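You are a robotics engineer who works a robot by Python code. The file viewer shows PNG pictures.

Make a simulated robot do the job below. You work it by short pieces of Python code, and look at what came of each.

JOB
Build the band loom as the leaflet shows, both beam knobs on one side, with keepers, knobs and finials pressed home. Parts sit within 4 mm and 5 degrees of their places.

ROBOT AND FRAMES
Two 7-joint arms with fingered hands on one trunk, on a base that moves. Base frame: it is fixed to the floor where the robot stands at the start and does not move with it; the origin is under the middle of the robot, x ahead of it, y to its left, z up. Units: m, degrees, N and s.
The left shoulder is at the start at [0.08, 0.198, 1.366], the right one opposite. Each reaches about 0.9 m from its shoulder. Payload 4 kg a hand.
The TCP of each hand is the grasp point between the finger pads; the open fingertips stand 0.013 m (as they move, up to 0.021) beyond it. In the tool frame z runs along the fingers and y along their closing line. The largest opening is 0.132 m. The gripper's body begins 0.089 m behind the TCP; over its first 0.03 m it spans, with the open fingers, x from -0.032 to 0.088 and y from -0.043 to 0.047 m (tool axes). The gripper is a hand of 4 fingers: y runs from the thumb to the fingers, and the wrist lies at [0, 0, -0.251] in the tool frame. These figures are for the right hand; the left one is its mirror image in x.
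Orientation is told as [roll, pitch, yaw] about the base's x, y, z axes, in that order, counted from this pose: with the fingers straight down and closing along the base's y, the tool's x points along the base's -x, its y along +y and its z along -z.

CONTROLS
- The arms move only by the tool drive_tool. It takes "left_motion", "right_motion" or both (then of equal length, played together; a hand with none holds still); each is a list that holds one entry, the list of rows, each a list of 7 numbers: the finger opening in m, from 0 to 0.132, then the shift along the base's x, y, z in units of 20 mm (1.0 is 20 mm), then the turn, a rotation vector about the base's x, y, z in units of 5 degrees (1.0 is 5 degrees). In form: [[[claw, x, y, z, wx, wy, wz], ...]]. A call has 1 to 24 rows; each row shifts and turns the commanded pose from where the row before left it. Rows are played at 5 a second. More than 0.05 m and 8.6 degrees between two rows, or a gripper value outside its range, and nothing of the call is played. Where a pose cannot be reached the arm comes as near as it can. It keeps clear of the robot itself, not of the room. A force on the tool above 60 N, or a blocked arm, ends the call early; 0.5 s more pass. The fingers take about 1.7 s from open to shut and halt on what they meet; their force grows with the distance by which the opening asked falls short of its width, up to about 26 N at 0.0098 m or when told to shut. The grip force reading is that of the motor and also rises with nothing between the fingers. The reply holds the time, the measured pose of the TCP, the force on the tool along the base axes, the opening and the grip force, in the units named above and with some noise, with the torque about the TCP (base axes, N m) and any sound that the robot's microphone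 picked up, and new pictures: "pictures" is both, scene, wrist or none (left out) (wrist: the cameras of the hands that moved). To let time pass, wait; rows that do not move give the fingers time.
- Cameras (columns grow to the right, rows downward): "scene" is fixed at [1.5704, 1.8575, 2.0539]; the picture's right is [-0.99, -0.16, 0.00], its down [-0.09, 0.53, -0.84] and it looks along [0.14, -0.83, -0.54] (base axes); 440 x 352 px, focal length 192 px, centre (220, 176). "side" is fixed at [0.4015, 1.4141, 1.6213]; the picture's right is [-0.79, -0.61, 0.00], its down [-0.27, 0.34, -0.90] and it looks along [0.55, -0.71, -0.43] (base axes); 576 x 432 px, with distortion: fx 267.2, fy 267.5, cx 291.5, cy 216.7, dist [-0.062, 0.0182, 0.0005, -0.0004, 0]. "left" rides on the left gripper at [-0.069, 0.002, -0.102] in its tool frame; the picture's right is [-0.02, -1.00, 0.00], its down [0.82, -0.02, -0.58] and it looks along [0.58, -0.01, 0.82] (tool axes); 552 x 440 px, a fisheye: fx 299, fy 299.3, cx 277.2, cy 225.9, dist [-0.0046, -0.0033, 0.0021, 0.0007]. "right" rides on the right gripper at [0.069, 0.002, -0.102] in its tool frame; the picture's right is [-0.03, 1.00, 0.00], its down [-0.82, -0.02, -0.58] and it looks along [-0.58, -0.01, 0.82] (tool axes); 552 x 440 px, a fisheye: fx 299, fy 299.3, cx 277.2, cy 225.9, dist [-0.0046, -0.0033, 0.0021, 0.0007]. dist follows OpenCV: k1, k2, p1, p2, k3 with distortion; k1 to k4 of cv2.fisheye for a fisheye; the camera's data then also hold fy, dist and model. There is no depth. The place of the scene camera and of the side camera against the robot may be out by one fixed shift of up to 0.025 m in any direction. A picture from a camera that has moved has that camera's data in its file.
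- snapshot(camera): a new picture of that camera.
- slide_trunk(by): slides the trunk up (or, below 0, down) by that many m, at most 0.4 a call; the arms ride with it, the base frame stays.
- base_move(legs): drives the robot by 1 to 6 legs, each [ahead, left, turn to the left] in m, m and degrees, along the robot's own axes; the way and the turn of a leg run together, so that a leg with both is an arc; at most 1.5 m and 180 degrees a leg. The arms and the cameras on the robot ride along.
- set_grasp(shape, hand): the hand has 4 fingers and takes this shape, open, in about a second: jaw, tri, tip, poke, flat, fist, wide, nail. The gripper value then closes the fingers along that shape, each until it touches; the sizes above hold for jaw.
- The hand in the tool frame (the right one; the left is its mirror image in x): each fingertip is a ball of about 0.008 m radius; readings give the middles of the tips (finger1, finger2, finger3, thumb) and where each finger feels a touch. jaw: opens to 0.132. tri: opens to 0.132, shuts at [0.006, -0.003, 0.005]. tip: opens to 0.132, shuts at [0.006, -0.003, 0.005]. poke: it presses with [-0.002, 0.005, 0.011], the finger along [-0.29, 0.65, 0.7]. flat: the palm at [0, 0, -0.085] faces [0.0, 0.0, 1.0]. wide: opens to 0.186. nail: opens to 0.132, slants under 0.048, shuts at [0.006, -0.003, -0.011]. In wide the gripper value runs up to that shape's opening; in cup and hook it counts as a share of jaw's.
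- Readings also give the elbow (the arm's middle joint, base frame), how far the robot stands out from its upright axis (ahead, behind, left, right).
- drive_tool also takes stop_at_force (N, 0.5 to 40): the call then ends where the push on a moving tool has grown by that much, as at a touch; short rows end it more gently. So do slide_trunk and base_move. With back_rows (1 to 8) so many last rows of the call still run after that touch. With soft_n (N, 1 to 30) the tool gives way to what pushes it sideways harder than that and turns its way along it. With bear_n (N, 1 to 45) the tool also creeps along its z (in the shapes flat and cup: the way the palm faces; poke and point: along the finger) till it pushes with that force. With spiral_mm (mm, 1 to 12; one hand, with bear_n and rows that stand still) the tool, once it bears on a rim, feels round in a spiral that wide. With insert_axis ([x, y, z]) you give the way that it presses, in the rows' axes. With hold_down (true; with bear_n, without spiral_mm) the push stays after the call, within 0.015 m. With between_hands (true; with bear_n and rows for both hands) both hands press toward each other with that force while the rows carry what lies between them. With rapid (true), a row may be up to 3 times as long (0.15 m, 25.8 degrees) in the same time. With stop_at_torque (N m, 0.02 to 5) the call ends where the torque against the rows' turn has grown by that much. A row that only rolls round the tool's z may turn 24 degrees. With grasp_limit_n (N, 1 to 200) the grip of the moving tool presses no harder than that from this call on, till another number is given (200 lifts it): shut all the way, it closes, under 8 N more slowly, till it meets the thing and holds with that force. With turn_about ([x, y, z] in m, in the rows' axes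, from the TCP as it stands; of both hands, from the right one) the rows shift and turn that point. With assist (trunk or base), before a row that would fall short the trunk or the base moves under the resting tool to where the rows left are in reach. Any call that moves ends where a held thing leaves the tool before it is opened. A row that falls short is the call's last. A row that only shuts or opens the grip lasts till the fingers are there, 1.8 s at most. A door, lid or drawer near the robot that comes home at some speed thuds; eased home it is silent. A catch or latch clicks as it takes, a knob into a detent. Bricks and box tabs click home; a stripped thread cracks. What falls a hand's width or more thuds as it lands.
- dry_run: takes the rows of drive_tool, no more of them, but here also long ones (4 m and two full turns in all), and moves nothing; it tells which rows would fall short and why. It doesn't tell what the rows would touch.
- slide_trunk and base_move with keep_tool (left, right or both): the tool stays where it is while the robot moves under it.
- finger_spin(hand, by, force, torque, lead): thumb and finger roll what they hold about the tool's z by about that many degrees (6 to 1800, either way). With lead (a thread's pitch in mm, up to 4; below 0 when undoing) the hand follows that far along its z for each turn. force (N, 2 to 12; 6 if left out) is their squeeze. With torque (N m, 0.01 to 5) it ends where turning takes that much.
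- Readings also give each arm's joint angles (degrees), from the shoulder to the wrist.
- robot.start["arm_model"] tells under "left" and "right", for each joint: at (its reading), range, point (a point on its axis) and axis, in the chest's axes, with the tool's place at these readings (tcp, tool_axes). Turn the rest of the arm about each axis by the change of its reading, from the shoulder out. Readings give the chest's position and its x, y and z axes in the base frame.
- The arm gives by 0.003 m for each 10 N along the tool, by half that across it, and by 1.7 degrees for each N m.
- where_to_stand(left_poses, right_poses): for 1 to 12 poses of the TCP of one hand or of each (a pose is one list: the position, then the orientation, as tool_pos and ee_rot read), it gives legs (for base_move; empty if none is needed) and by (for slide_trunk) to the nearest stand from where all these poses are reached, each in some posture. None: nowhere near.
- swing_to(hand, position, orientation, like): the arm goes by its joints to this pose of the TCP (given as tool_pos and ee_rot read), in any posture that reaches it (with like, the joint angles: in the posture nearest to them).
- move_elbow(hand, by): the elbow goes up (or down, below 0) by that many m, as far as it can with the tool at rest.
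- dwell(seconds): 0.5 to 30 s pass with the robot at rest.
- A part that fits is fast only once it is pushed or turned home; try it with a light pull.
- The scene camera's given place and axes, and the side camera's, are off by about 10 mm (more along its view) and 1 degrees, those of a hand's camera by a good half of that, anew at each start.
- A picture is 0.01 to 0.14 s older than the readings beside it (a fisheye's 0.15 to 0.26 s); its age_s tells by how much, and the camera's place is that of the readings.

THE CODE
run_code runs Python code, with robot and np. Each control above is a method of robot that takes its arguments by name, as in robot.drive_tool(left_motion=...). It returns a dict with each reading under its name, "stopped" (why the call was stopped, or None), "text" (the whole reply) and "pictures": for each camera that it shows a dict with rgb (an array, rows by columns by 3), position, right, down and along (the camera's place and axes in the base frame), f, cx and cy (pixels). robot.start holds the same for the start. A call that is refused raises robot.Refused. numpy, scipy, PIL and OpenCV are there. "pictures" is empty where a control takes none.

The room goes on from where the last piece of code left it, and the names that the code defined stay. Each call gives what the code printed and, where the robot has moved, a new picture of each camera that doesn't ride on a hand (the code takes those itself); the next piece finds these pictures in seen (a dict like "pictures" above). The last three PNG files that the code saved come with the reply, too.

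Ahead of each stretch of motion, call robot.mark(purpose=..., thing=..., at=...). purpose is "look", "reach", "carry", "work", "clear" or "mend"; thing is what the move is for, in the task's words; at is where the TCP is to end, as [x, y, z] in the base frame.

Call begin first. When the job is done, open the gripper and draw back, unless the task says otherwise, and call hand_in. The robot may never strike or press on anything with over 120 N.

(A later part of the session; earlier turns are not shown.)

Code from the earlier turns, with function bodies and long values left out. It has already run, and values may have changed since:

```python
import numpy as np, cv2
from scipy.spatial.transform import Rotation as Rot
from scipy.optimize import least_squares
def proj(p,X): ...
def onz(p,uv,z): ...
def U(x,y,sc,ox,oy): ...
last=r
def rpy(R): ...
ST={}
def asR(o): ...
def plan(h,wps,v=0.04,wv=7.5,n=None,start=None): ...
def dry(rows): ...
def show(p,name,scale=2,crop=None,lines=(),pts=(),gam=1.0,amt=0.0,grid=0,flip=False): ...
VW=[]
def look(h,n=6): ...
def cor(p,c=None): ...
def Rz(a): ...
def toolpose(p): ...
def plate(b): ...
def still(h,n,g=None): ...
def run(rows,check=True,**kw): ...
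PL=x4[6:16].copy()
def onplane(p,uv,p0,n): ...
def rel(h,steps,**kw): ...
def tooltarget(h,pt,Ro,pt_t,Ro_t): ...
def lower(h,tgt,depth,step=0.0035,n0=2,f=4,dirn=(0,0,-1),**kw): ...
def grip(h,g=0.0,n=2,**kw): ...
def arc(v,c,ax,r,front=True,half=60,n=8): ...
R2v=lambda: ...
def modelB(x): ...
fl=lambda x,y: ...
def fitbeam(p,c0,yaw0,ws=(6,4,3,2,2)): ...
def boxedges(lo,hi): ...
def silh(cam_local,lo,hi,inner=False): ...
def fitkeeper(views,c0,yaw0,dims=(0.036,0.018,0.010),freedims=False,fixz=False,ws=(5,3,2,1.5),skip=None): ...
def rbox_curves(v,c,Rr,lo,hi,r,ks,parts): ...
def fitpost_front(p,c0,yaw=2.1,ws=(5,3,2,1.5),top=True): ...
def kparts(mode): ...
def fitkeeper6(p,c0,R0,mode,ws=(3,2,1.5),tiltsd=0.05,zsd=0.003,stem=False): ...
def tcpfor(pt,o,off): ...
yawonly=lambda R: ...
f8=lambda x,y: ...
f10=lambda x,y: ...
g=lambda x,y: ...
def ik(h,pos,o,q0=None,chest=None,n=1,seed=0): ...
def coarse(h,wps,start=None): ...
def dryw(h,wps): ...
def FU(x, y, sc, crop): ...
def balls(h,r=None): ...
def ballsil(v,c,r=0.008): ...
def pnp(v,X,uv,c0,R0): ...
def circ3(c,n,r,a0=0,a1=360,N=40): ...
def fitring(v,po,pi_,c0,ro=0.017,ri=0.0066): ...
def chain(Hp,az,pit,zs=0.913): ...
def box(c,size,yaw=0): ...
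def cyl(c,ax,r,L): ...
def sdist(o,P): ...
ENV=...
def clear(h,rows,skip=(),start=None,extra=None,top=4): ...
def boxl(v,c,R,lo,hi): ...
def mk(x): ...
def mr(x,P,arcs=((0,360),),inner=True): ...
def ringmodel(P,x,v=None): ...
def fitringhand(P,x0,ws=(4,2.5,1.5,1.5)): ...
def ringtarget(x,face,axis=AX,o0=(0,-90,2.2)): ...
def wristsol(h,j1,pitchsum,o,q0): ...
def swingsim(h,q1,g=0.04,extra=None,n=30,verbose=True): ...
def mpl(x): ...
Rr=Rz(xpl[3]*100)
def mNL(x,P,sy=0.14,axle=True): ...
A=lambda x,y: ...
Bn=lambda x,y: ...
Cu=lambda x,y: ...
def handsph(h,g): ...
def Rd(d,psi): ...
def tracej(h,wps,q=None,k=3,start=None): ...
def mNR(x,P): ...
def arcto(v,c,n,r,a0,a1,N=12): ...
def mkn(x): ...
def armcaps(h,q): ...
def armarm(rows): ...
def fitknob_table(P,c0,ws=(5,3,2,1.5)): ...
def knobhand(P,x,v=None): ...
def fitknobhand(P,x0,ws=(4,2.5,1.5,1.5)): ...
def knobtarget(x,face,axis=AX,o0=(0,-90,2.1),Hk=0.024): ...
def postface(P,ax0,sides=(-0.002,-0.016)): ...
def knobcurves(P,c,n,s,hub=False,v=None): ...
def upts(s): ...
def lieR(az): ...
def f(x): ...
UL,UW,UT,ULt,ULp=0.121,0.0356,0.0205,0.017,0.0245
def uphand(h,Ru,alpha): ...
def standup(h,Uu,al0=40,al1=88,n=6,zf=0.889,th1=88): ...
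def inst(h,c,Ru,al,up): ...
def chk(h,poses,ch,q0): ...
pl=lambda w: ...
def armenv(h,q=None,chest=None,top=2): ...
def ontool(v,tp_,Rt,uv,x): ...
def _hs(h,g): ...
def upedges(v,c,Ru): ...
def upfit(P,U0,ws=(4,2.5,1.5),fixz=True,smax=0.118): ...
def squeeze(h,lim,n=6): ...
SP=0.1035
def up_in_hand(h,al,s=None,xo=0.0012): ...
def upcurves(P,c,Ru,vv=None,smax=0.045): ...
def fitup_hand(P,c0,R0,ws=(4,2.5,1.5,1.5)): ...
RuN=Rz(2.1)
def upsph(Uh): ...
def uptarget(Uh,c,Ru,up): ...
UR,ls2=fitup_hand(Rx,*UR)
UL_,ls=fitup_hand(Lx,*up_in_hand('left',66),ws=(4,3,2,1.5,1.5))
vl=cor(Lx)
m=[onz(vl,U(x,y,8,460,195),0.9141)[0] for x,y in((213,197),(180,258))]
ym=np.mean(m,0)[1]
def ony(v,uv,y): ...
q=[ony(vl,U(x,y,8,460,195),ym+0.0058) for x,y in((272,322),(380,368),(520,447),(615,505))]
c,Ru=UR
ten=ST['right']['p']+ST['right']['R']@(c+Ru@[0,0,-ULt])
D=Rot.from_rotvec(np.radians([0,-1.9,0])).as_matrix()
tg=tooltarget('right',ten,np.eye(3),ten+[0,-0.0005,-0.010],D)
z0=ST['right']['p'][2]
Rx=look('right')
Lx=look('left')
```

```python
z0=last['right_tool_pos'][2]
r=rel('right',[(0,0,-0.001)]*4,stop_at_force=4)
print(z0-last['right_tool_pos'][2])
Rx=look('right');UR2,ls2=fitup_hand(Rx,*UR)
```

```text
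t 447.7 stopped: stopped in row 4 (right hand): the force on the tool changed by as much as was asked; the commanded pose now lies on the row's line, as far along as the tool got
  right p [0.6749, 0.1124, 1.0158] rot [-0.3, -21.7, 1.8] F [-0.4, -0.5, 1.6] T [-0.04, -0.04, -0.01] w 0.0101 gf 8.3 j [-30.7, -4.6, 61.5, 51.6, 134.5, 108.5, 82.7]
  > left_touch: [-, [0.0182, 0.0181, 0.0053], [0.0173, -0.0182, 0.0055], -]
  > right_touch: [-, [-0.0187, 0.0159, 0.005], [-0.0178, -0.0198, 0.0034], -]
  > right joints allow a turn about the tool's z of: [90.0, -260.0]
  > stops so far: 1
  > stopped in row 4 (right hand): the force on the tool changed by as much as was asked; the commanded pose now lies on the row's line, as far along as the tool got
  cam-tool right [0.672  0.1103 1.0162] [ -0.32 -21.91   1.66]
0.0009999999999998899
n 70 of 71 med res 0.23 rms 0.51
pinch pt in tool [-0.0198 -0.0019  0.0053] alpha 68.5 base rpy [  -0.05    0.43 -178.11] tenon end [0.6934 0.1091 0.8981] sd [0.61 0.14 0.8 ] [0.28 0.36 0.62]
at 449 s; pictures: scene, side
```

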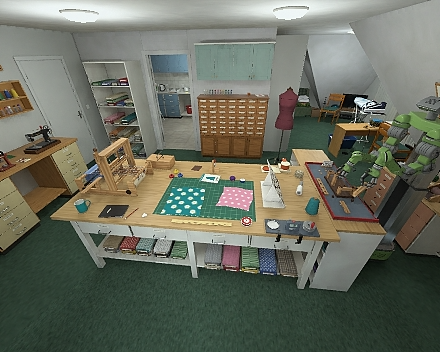

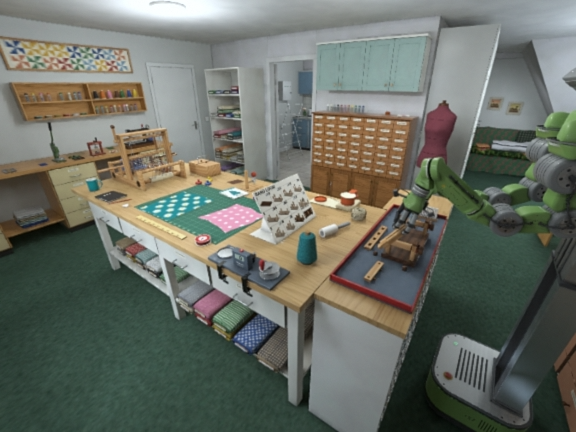

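```python
hc=np.array([0.627,-0.308,0.94]);cand=[]
for p in VW:
    v=cor(p);d=hc-v['position'];dist=np.linalg.norm(d);uv=proj(v,np.array([hc]))[0]
    if d@v['along']>0 and 30<uv[0]<520 and 30<uv[1]<410 and dist<0.5: cand.append((p['i'],p['hand'],round(dist,3),round(abs(d[1])/dist,2),uv.round(0).tolist()))
print(sorted(cand,key=lambda t:t[2]/max(t[3],0.1))[:14])
```

```text
[(28, 'right', np.float64(0.142), np.float64(0.6), [85.0, 266.0]), (24, 'right', np.float64(0.217), np.float64(0.71), [40.0, 206.0]), (112, 'right', np.float64(0.366), np.float64(0.69), [185.0, 308.0]), (114, 'right', np.float64(0.366), np.float64(0.69), [185.0, 308.0]), (116, 'right', np.float64(0.414), np.float64(0.62), [196.0, 254.0]), (119, 'right', np.float64(0.414), np.float64(0.61), [195.0, 253.0]), (122, 'right', np.float64(0.415), np.float64(0.61), [230.0, 226.0]), (110, 'right', np.float64(0.177), np.float64(0.18), [57.0, 374.0]), (111, 'right', np.float64(0.177), np.float64(0.18), [57.0, 374.0]), (107, 'right', np.float64(0.279), np.float64(0.14), [316.0, 263.0]), (109, 'right', np.float64(0.205), np.float64(0.09), [106.0, 323.0])]
at 449 s; pictures: none, as the robot has not moved
```

```python
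show(VW[28],'a.png',4,crop=(0,150,220,400),gam=0.9);show(VW[24],'b.png',5,crop=(0,120,160,300),gam=0.9);show(VW[112],'c.png',8,crop=(130,260,250,350),gam=1.0)
```

```text
at 449 s; pictures: a.png, b.png, c.png
```

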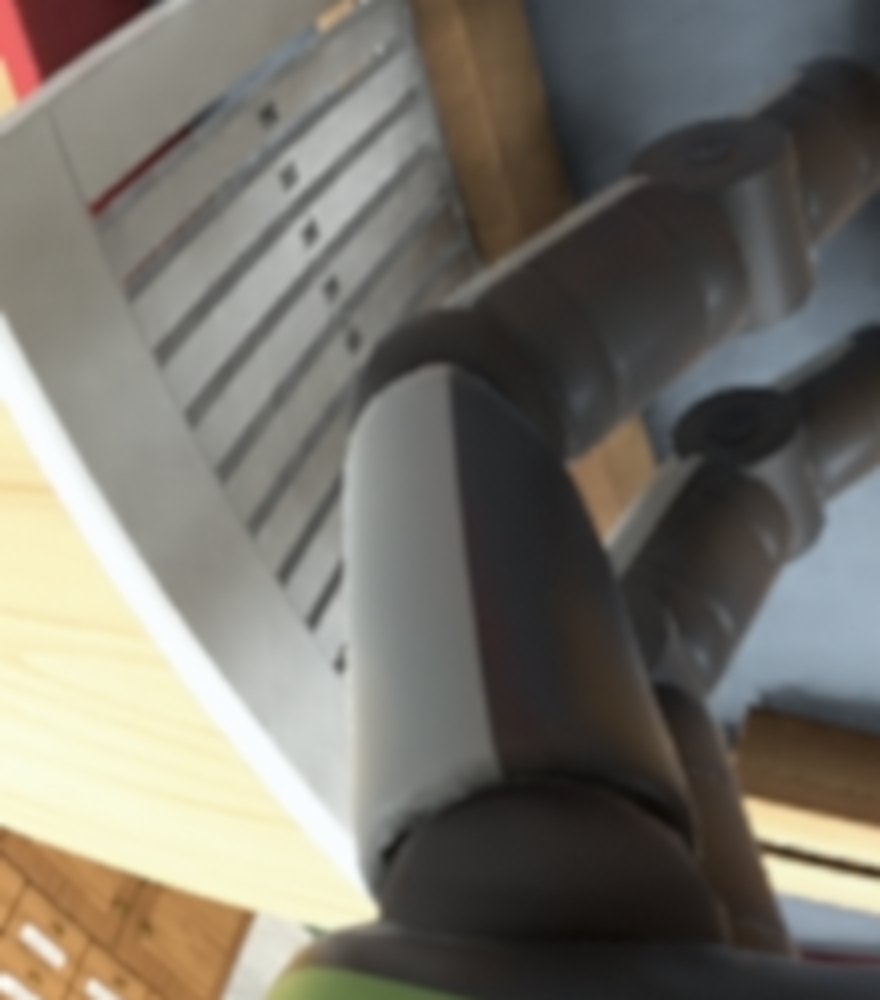

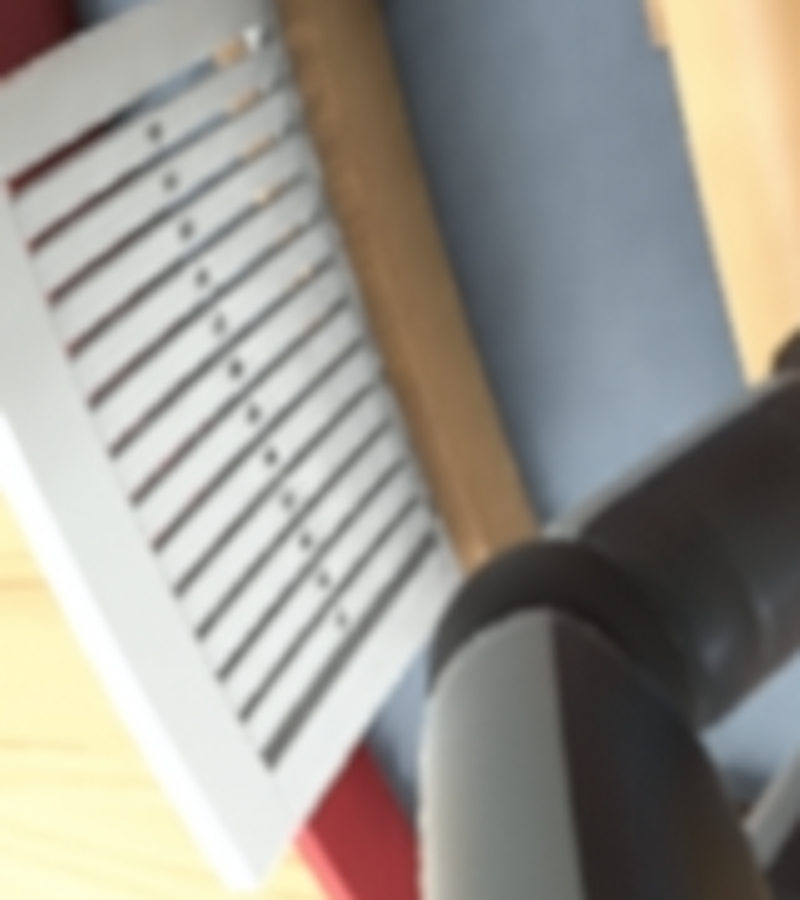

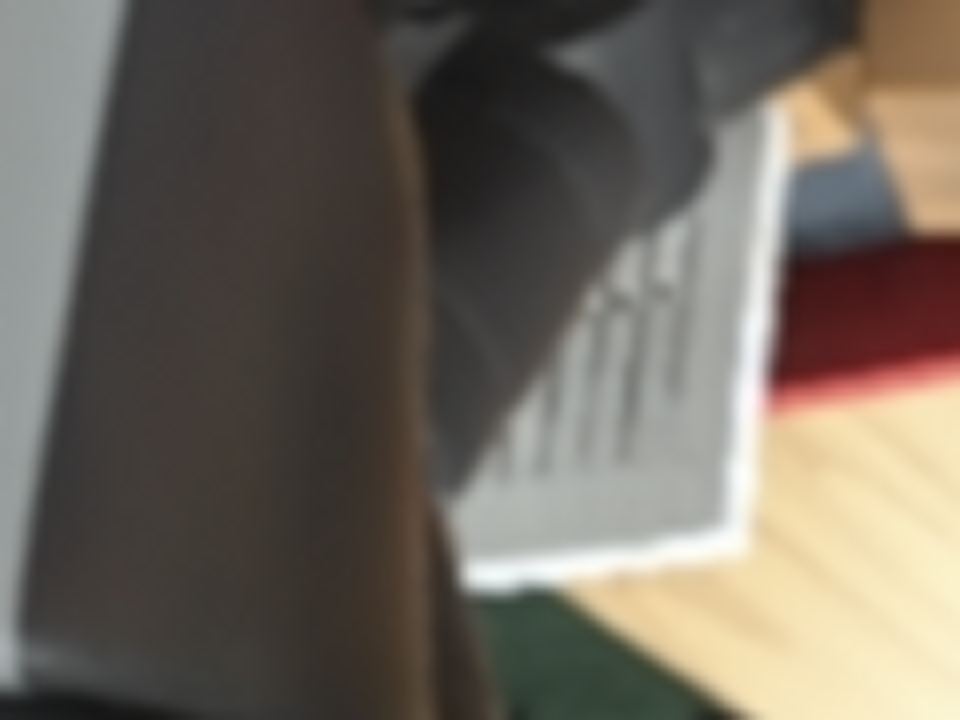

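```python
v=cor(VW[24]);n_=Rz(3.5)@[0,1,0];p0=np.array([0.627,-0.3075+0.003,0.95])
for nm,(x,y) in dict(topcorner=(262,880),railend=(272,770),rail0=(10,188),holder=(455,580),hole=(343,618),hole0=(154,132)).items(): print(nm,onplane(v,U(x,y,5,0,120),p0,n_).round(4))
q=np.array(last['right_joint angles'])
for pit in (0,-5,-8,-12):
    print(pit,chk('right',[(np.array([0.636,0.108,z]),asR([0,pit,2])) for z in(1.03,1.12,1.15)],None,q))
    print('   pick',chk('right',[(np.array([0.627,-0.308,z]),asR([0,pit,3])) for z in(1.1,0.975)],None,q))
```

```text
topcorner [[ 0.6768 -0.3015  0.9714]]
railend [[ 0.6679 -0.302   0.9595]]
rail0 [[ 0.5838 -0.3071  0.958 ]]
holder [[ 0.6751 -0.3016  0.9067]]
hole [[ 0.6623 -0.3023  0.9333]]
hole0 [[ 0.5879 -0.3069  0.9321]]
0 [(0.0, [-27, 7, 67, 31, 131, 133, 66]), (0.0, [-27, 11, 80, 20, 121, 146, 57]), (0.0, [-27, 14, 84, 15, 118, 150, 54])]
   pick [(0.0, [24, 1, 87, 23, 124, 143, 7]), (0.0, [24, -2, 70, 31, 138, 122, 21])]
-5 [(0.0, [-28, 2, 68, 37, 131, 129, 69]), (0.0, [-28, 5, 82, 27, 122, 142, 60]), (0.0, [-28, 8, 86, 22, 119, 146, 57])]
   pick [(0.0, [25, -5, 88, 30, 129, 139, 10]), (0.0, [25, -7, 71, 36, 143, 118, 23])]
-8 [(0.0, [-29, -2, 69, 41, 131, 127, 71]), (0.0, [-29, 2, 83, 32, 122, 140, 62]), (0.0, [-29, 4, 87, 27, 119, 144, 58])]
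   pick [(0.0, [26, -8, 87, 37, 131, 138, 10]), (0.0, [26, -10, 70, 42, 145, 116, 23])]
-12 [(0.0, [-30, -5, 69, 46, 132, 123, 74]), (0.0, [-30, -3, 83, 38, 122, 137, 64]), (0.0, [-30, -1, 87, 34, 119, 141, 61])]
   pick [(0.0, [27, -10, 82, 47, 133, 138, 10]), (0.0, [27, -12, 66, 51, 148, 115, 23])]
at 449 s; pictures: none, as the robot has not moved
```

```python
robot.mark(purpose='clear',thing='grooved upright',at=ST['right']['p'].tolist())
r=run({'right':still('right',3,0.05),'left':still('left',3,0.0)},check=False,grasp_limit_n=5)
Lx=look('left');Rx=look('right');show(Lx,'a.png',2,gam=0.8);show(Rx,'b.png',2,gam=0.8)
```

```text
t 450.1 stopped: None
  right p [0.6741, 0.1115, 1.0151] rot [-0.3, -21.8, 1.8] F [0.3, -0.3, -0.3] T [-0.03, -0.01, -0.05] w 0.0504 gf 0.0 j [-30.8, -4.6, 61.5, 51.6, 134.5, 108.5, 82.8]
  left p [0.6206, 0.4282, 1.1495] rot [0.2, -18.0, 24.8] F [0.2, 0.2, -0.7] T [-0.01, 0.02, 0.03] w 0.0076 gf 5.3 j [18.5, -20.7, 89.2, 59.0, 123.2, 141.0, -139.6]
  > left_mean force: [0.0, 0.26, -0.48]
  > left_touch: [-, [0.0179, 0.0185, 0.0047], [0.0179, -0.0176, 0.0052], -]
  > right_mean force: [0.13, -0.05, 0.86]
  > left joints allow a turn about the tool's z of: [30.0, -330.0]
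  > right joints allow a turn about the tool's z of: [90.0, -260.0]
  > stops so far: 1
  cam-tool right [0.6733 0.1123 1.0154] [ -0.27 -21.73   1.82]
  cam-tool left [0.6214 0.43   1.1498] [  0.11 -18.09  24.8 ]
at 452 s; pictures: scene, side, a.png, b.png
```

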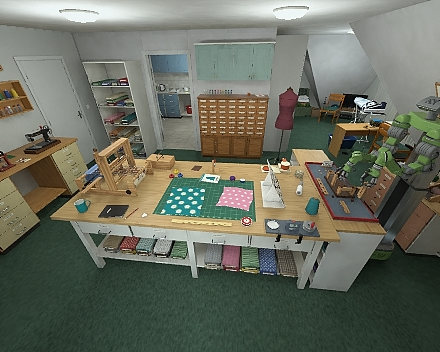

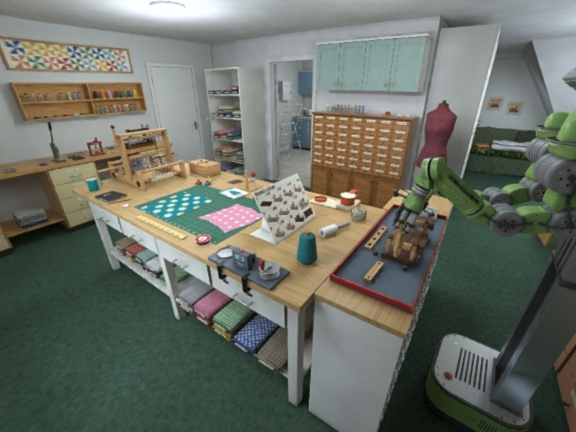

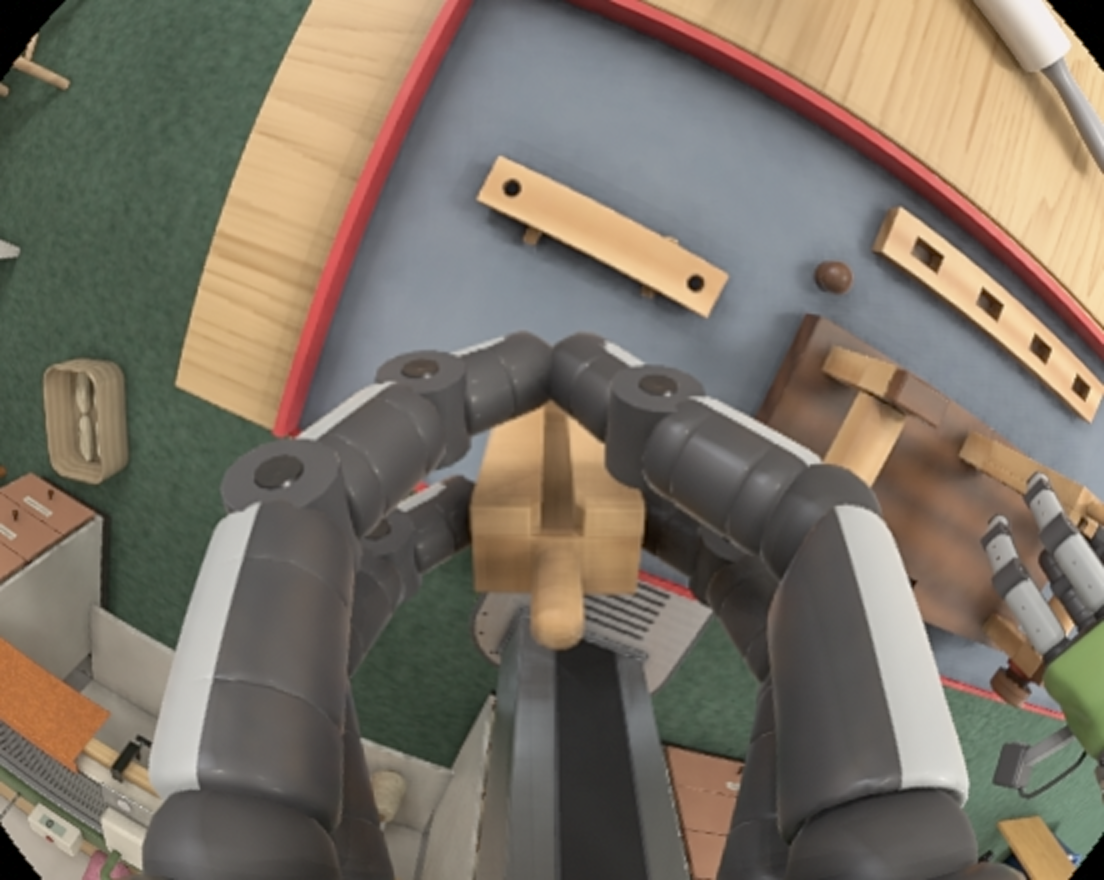

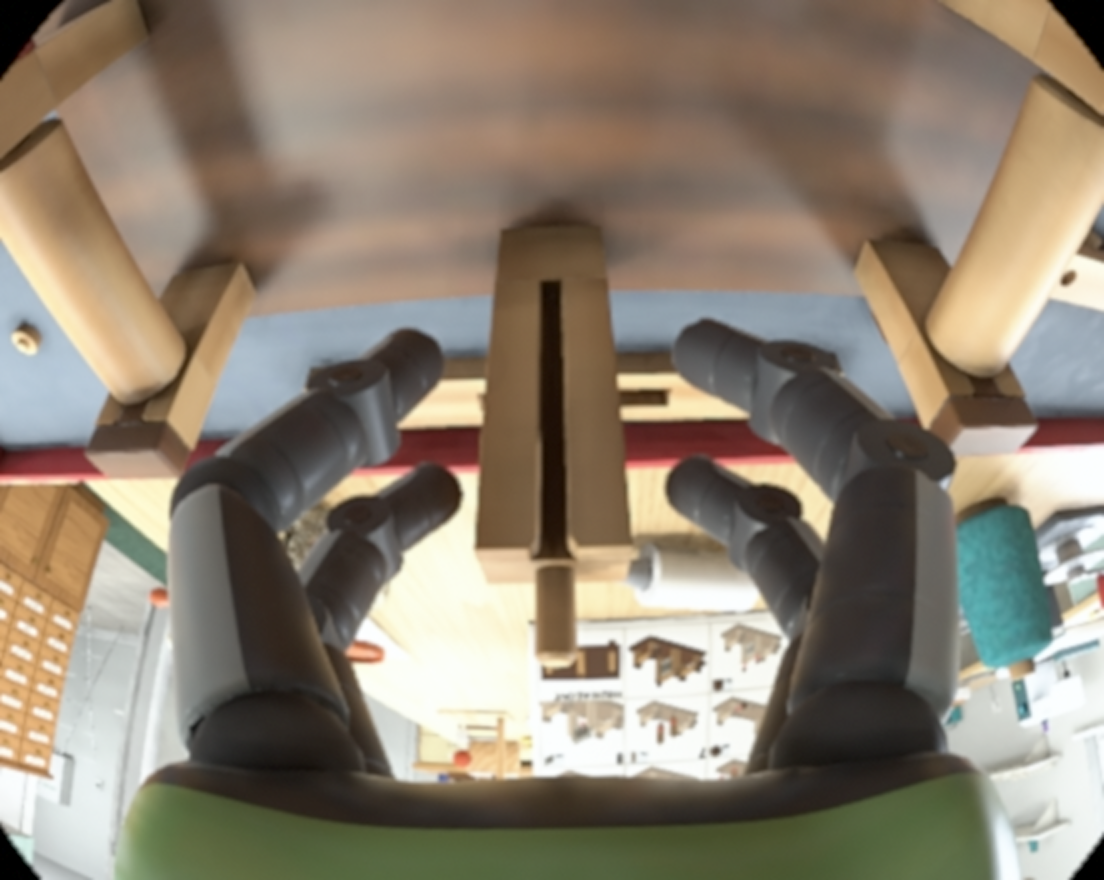

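```python
Lb=Lx;Rf=Rx
tp_,Rt=toolpose(Lx)
X_=[[UT/2,UW/2,UL],[UT/2,-UW/2,UL],[-UT/2,UW/2,UL],[-UT/2,-UW/2,UL],[0,0,UL+ULp]]
uv=np.array([U(x,y,2,0,0) for x,y in((473,505),(643,505),(476,592),(637,592),(557,622))])
c0,R0=up_in_hand('left',100);c,Ru=pnp(cor(Lx),X_,uv,tp_+Rt@c0,Rt@R0)
Rh=Rt.T@Ru;print('alpha',np.degrees(np.arctan2(-Rh[2,2],Rh[2,0]*-1)),'pinch',Rt.T@(c+Ru@[0,0,SP]-tp_))
print(Rot.from_matrix(Ru).as_euler('ZYX',degrees=True))
# installed far upright from the right picture
tpr,Rtr=toolpose(Rx);UF_,ls=fitup_hand(Rx,*UR2);UF=(tpr+Rtr@UF_[0],Rtr@UF_[1]);print(UF[0])
show(Lx,'a.png',5,crop=(225,60,440,180),gam=0.9)
```

```text
c [0.6113 0.4241 1.0329] rms 0.78
[[ 0.899 -0.435 -0.053]
 [ 0.435  0.9   -0.017]
 [ 0.055 -0.008  0.998]]
alpha 104.95760074618016 pinch [ 0.0207 -0.0006  0.0076]
[25.8349 -3.1549 -0.4461]
n 71 of 71 med res 0.23 rms 0.48
pinch pt in tool [-0.0215 -0.0023  0.0056] alpha 68.0 base rpy [  -0.06   -0.31 -177.43] tenon end [0.6947 0.1108 0.8976] sd [0.42 0.12 0.54] [0.26 0.24 0.61]
[0.6948 0.1108 0.9146]
at 452 s; pictures: a.png
```

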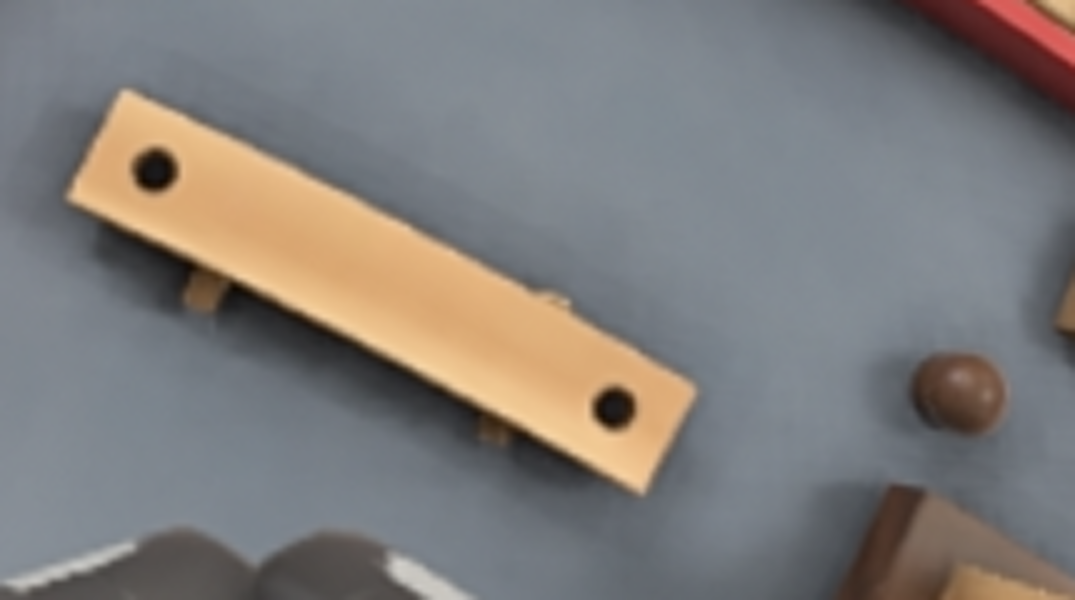

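```python
ENV['upF']=box([0.6955,0.111,0.9755],[UT,UW,UL],2.1);ENV['pinF']=cyl([0.6955,0.111,1.048],[0,0,1],0.005,0.025)
# in-hand pose: same closing axis as before, turned to the new angle
def pivot(Uh,al):
    c,Ru=Uh;a0=np.degrees(np.arctan2(-Ru[2,2],-Ru[2,0]));pv=np.array([0,0,SP]);q0=c+Ru@pv
    for s in(1,-1):
        R2=Rot.from_rotvec([0,s*np.radians(al-a0),0]).as_matrix()@Ru
        if abs(np.degrees(np.arctan2(-R2[2,2],-R2[2,0]))-al)<1: return q0-R2@pv,R2
UL5=pivot(UL_,105);tp_,Rt=toolpose(Lx)
show(Lx,'a.png',5,crop=(215,190,345,340),gam=0.8,lines=upedges(cor(Lx),tp_+Rt@UL5[0],Rt@UL5[1]))
NMm=UF[0]+Rr@[-0.116,0,0];NMm[2]=0.9145;print(NMm)
T2=uptarget(UL5,NMm+[0.001,0,0],RuN,0.036);print(T2[0],rpy(T2[1]))
wl=[([0.59,0.27,1.16],[0,-16,10],0.0),(T2[0]+[0,0.02,0.075],T2[1],0.0),(T2[0],T2[1],0.0)]
p0=ST['right']['p']
wr=[(p0+[-0.035,0,0.05],[0,-18,2],0.05),([0.62,0.02,1.10],[0,-10,2],0.04),([0.61,-0.14,1.09],[0,0,3],0.03)]
a=plan('right',wr,v=0.035);b=plan('left',wl,v=0.025);print(len(a),len(b))
rows={'right':a+still('right',len(b)+3+3-len(a),0.03),'left':still('left',3,0.0)+b+still('left',3,0.0)}
print(dry(rows));clear('right',rows['right']);clear('left',rows['left'],extra=upsph(UL5));armarm(rows);tracej('left',wl);tracej('right',wr)
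```

```text
[0.5789 0.1065 0.9145]
[0.5971 0.1072 1.0628] [  0.0295 -15.       2.0549]
12 19
every row is in reach
   clear upF 4.2 mm row 0 [-0.018, -0.033, 0.005]
   clear pinF 20.1 mm row 0 [-0.018, -0.033, 0.005]
   clear FL 73.5 mm row 0 [-0.018, 0.047, -0.013]
   clear FR 76.9 mm row 0 [-0.018, -0.047, -0.013]
   clear plate 16.0 mm row 21 [0.048, -0.004, 0.112]
   clear NL 21.1 mm row 12 [0.048, 0.004, 0.112]
   clear knL 36.7 mm row 12 [0.048, 0.004, 0.112]
   clear beamL 41.1 mm row 12 [0.048, 0.004, 0.112]
arm-arm mm [168, 180, 226, 252, 262, 265, 208, 157, 130, 120, 112, 112, 112]
[0.59 0.27 1.16] 0.0 [  -3.  -33.   95.   69.  110.  155. -145.] elbow [0.27 0.27 1.23]
[0.597 0.127 1.138] 0.0 [ -24.  -20.   85.   64.  108.  153. -132.] elbow [0.29 0.23 1.22]
[0.597 0.107 1.063] 0.0 [ -27.  -17.   67.   72.  119.  140. -118.] elbow [0.29 0.23 1.17]
[0.638 0.112 1.065] 0.0 [-32.  -9.  73.  51. 128. 123.  75.] elbow [ 0.31 -0.04  1.21]
[0.62 0.02 1.1 ] 0.0 [-20. -18.  90.  46. 124. 139.  54.] elbow [ 0.31 -0.08  1.24]
[ 0.61 -0.14  1.09] 0.0 [  3. -18.  95.  36. 119. 149.  23.] elbow [ 0.31 -0.13  1.25]
at 454 s; pictures: scene, side, a.png
```

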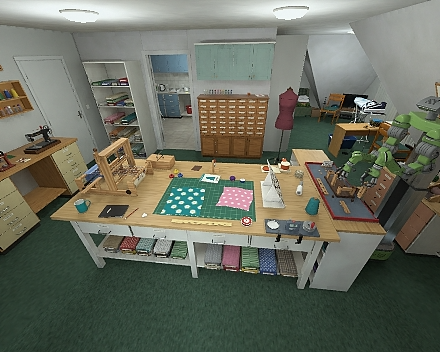

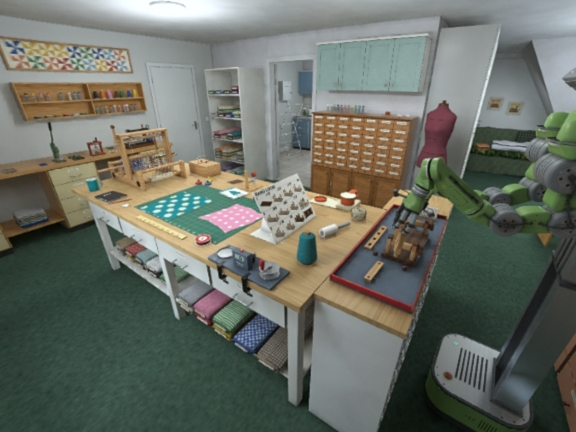

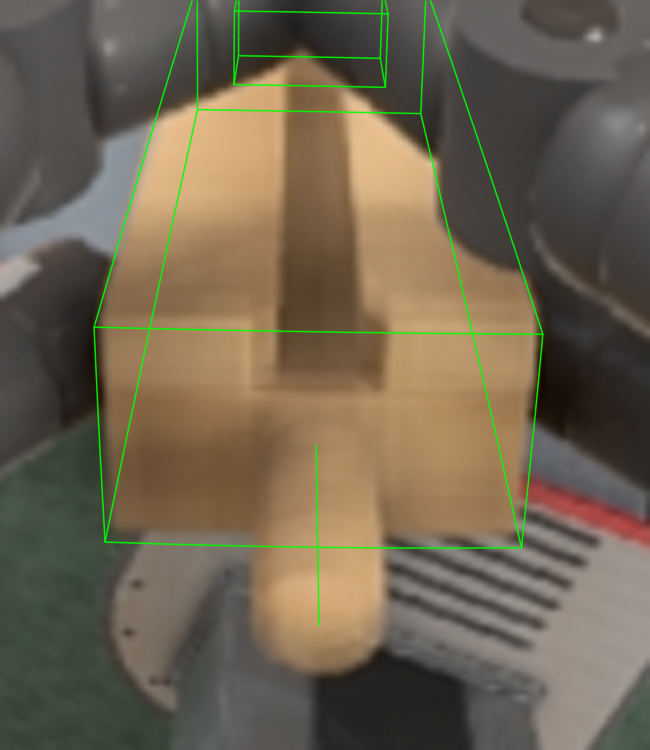

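```python
robot.mark(purpose='carry',thing='grooved upright',at=T2[0].tolist())
rows={'right':a+still('right',len(b)+2+3-len(a),0.03),'left':still('left',2,0.0)+b+still('left',3,0.0)}
r=run(rows,grasp_limit_n=8)
Lx=look('left');Rx=look('right');show(Lx,'a.png',2,gam=0.8);show(Rx,'b.png',2,gam=0.8)
```

```text
t 459.6 stopped: None
  right p [0.6104, -0.1407, 1.0879] rot [0.0, 0.2, 3.1] F [-0.9, 0.0, -0.2] T [-0.03, -0.02, -0.01] w 0.0293 gf 0.1 j [2.8, -17.0, 92.5, 39.1, 115.6, 152.8, 20.0]
  left p [0.5949, 0.1074, 1.0607] rot [0.2, -15.1, 2.0] F [0.4, -0.9, -0.2] T [0.0, -0.05, -0.02] w 0.008 gf 7.5 j [-27.3, -19.5, 70.1, 70.5, 119.9, 137.7, -116.4]
  > left_mean force: [0.17, 0.05, -0.89]
  > left_touch: [-, [0.0176, 0.0181, 0.0053], [0.0183, -0.018, 0.004], -]
  > right_mean force: [0.01, 0.09, -0.21]
  > left joints allow a turn about the tool's z of: [70.0, -310.0]
  > right joints allow a turn about the tool's z of: [160.0, -190.0]
  > stops so far: 1
  cam-tool right [ 0.6085 -0.1413  1.0896] [-0.09  0.02  2.95]
  cam-tool left [0.5943 0.1059 1.0619] [  0.08 -15.03   2.07]
at 461 s; pictures: scene, side, a.png, b.png
```

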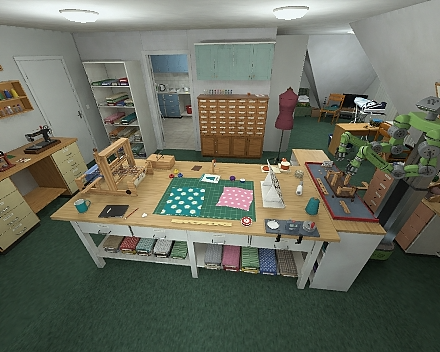

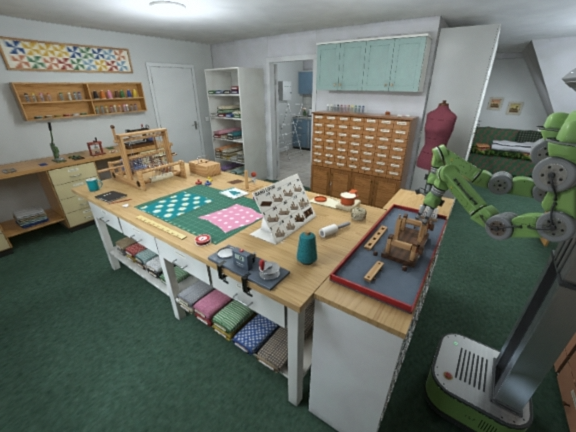

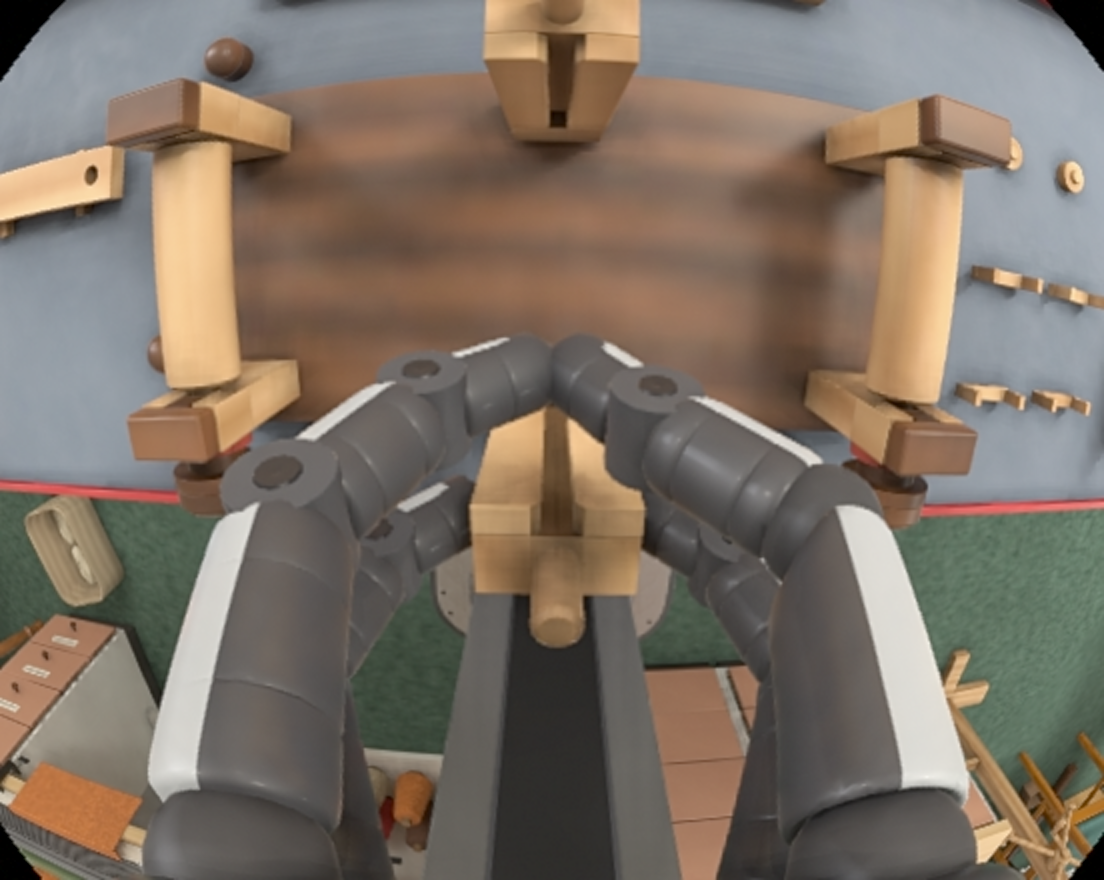

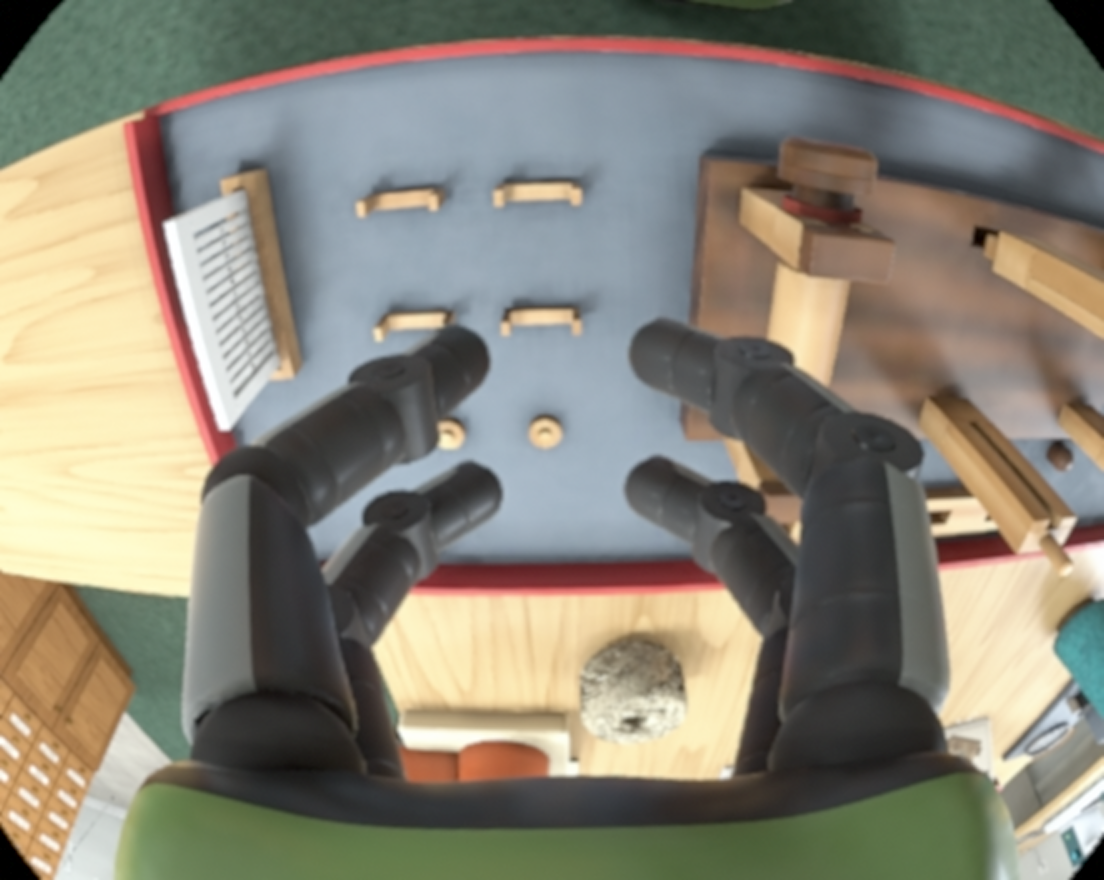

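```python
Rh=Rx;Lh=Lx
vr=cor(Rx);vl=cor(Lx);tp_,Rt=toolpose(Lx);P=plate(PL)
show(Rx,'a.png',12,crop=(475,100,552,175),gam=0.7,amt=0.5)
show(Rx,'b.png',12,crop=(475,100,552,175),gam=0.7,lines=upedges(vr,tp_+Rt@UL5[0],Rt@UL5[1])+[proj(vr,np.r_[P['NM'],P['NM'][:1]])])
show(Lx,'c.png',8,crop=(225,0,335,90),gam=0.8,lines=upedges(vl,*UF))
```

```text
at 461 s; pictures: a.png, b.png, c.png
```

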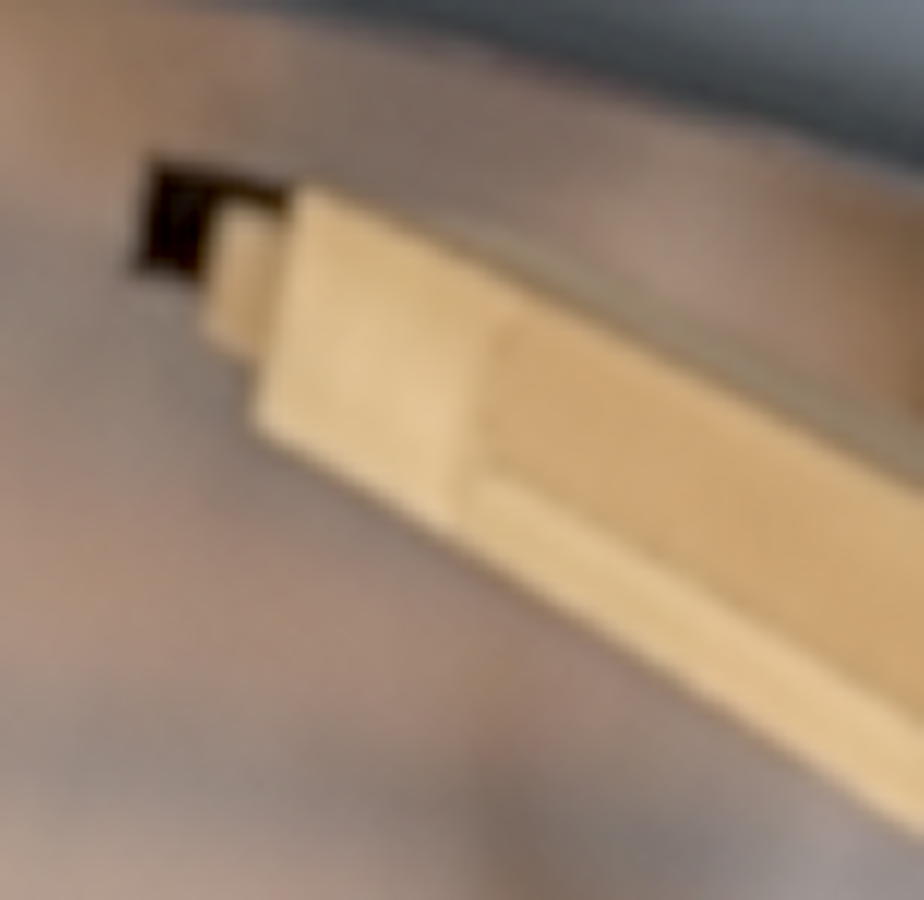

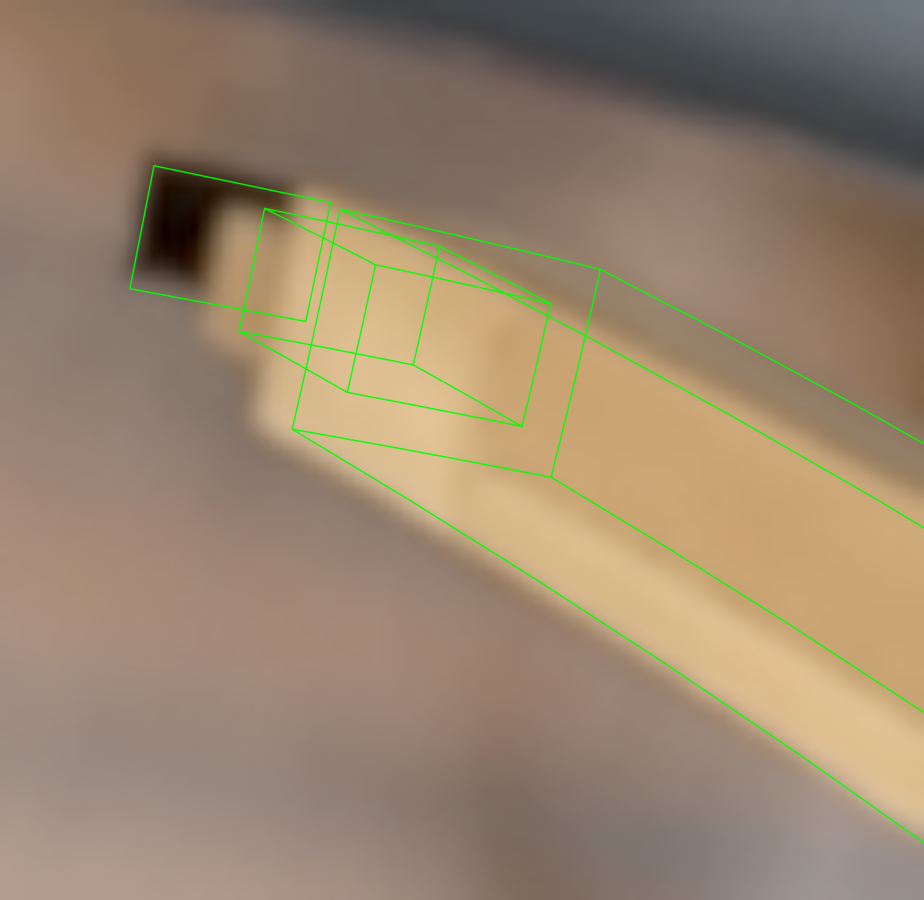

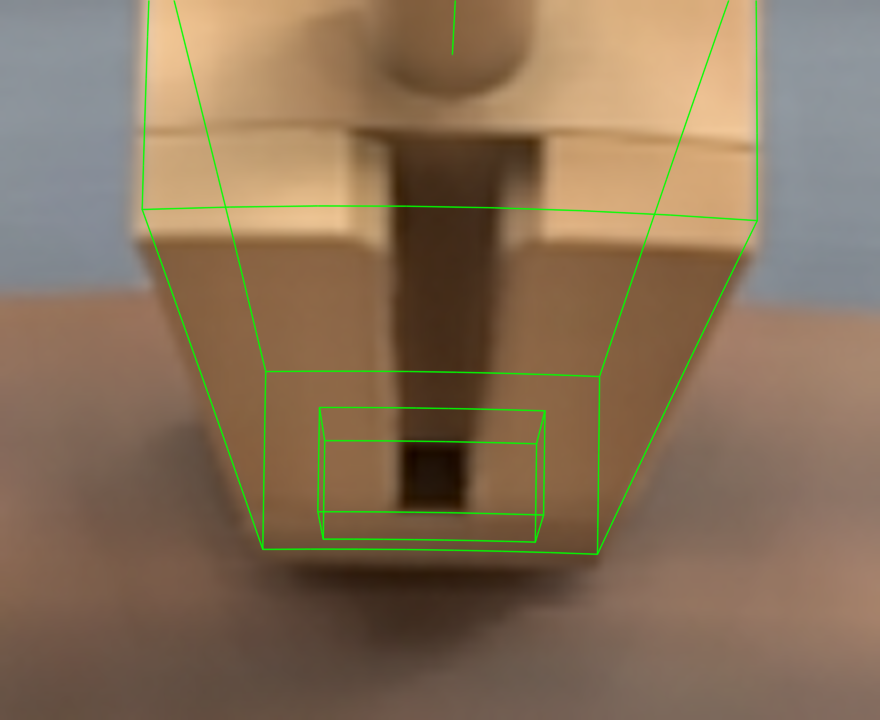

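```python
m=[onz(vr,U(x,y,12,475,100),0.9141)[0] for x,y in((146,155),(130,273))];print('mortise -y end',np.round(m,4),np.mean(m,0).round(4));ym=np.mean(m,0)[1]
for nm,pts,yy in(('tenon',((222,205),(200,328)),ym),('shoulder',((298,182),(250,422)),ym-0.0058),('edge-x',((298,182),(600,325),(920,492)),ym-0.0058),('edge+x',((250,422),(600,628),(920,845)),ym-0.0058)):
    q=[ony(vr,U(x,y,12,475,100),yy) for x,y in pts];print(nm,np.round(q,4),np.mean(q,0).round(4))
# left camera: far upright foot and the four post feet
f=[onz(vl,U(x,y,8,225,0),0.9145)[0] for x,y in((260,556),(602,562))];print('far upright foot',np.round(f,4),np.mean(f,0).round(4))
show(Lx,'a.png',10,crop=(115,170,175,230),gam=0.8);show(Lx,'b.png',10,crop=(385,170,445,230),gam=0.8)
print('held tenon (left cam)',(tp_+Rt@(UL5[0]+UL5[1]@[0,0,-ULt])).round(4),Rot.from_matrix(Rt@UL5[1]).as_euler('ZYX',degrees=True))
show(Lx,'c.png',5,crop=(215,190,345,340),gam=0.8,lines=upedges(cor(Lx),tp_+Rt@UL5[0],Rt@UL5[1]))
```

```text
mortise -y end [[0.5719 0.093  0.9141]
 [0.5838 0.0944 0.9141]] [0.5779 0.0937 0.9141]
tenon [[0.5732 0.0937 0.9264]
 [0.5851 0.0937 0.9273]] [0.5792 0.0937 0.9269]
shoulder [[0.5671 0.0879 0.9429]
 [0.5894 0.0879 0.9443]] [0.5782 0.0879 0.9436]
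edge-x [[0.5671 0.0879 0.9429]
 [0.5662 0.0879 0.9846]
 [0.5654 0.0879 1.0224]] [0.5662 0.0879 0.9833]
edge+x [[0.5894 0.0879 0.9443]
 [0.5885 0.0879 0.994 ]
 [0.5883 0.0879 1.033 ]] [0.5887 0.0879 0.9904]
far upright foot [[0.683  0.1283 0.9145]
 [0.6845 0.0919 0.9145]] [0.6837 0.1101 0.9145]
held tenon (left cam) [0.5771 0.1057 0.9328] [ 2.1388 -0.024   0.0508]
at 461 s; pictures: a.png, b.png, c.png
```

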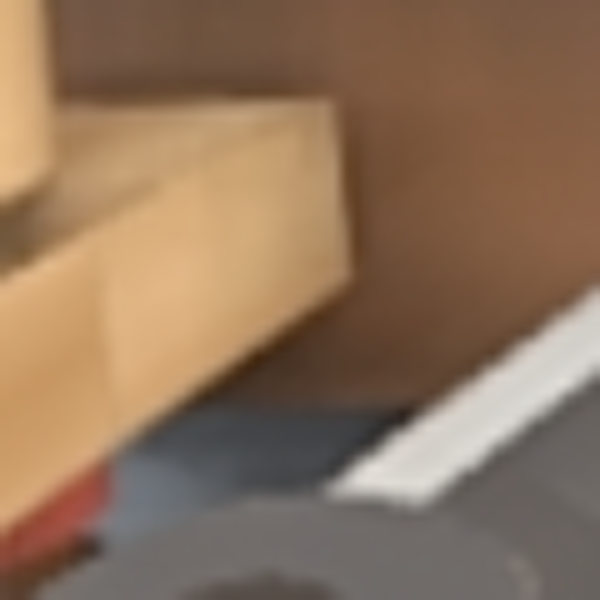

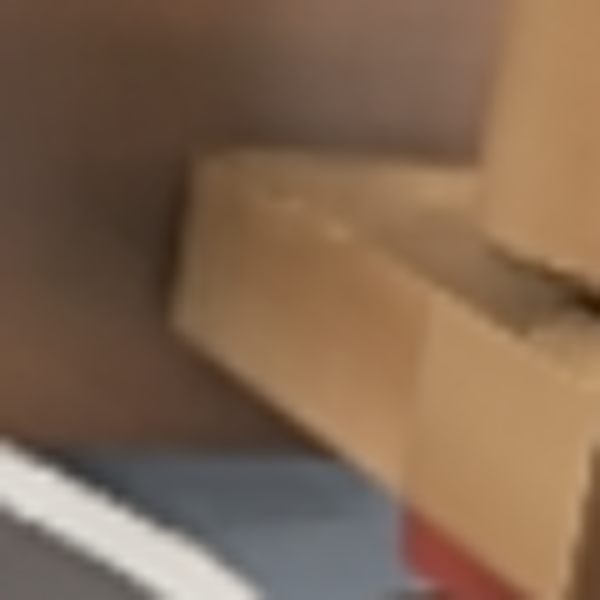

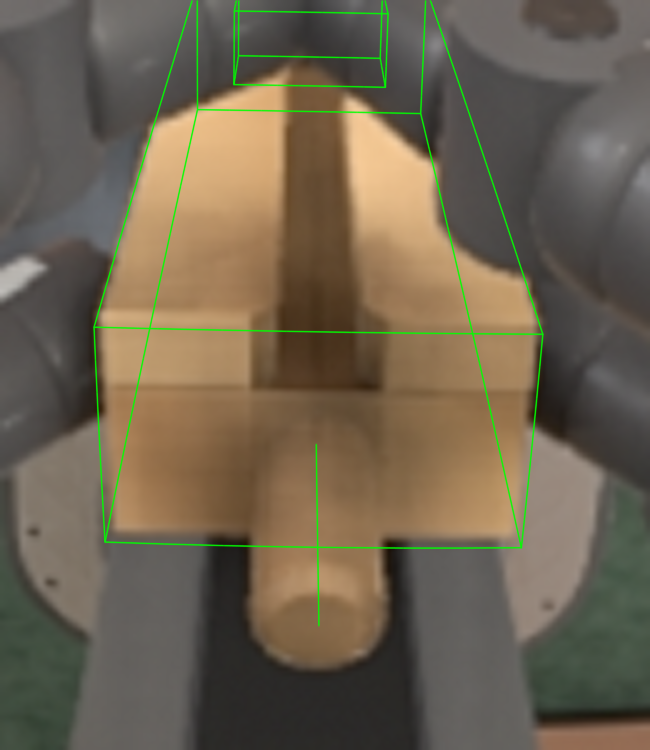

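```python
X_=np.array([[UT/2,UW/2,UL],[UT/2,-UW/2,UL],[-UT/2,UW/2,UL],[-UT/2,-UW/2,UL],[0,0,UL+ULp]])
uv=np.array([U(x,y,5,215,190) for x,y in((99,308),(537,315),(110,530),(519,537),(320,630))])
c0=tp_+Rt@UL5[0];R0=Rt@UL5[1]
f=lambda x:(proj(vl,X_@R0.T+x)-uv).ravel()
so=least_squares(f,c0,x_scale=.001);print(so.x.round(4),so.fun.round(1),(so.x-c0).round(4))
cN=so.x
pl=[onz(vl,U(x,y,10,115,170),0.9145)[0] for x,y in((333,98),(352,278))];pr=[onz(vl,U(x,y,10,385,170),0.9145)[0] for x,y in((192,155),(172,318))]
print(np.round(pl,4),np.round(pr,4),'mid',np.mean(pl+pr,0).round(4))
show(Lx,'a.png',10,crop=(110,40,170,100),gam=0.8);show(Lx,'b.png',10,crop=(395,45,455,105),gam=0.8)
```

```text
[0.5782 0.1056 0.9499] [-1.1  1.5  1.5  1.5 -1.1  0.5  0.8  0.2 -0.1 -3.1] [ 0.0011 -0.      0.0001]
[[0.5819 0.228  0.9145]
 [0.5642 0.2271 0.9145]] [[ 0.5901 -0.0151  0.9145]
 [ 0.5739 -0.0159  0.9145]] mid [0.5775 0.106  0.9145]
at 461 s; pictures: a.png, b.png
```

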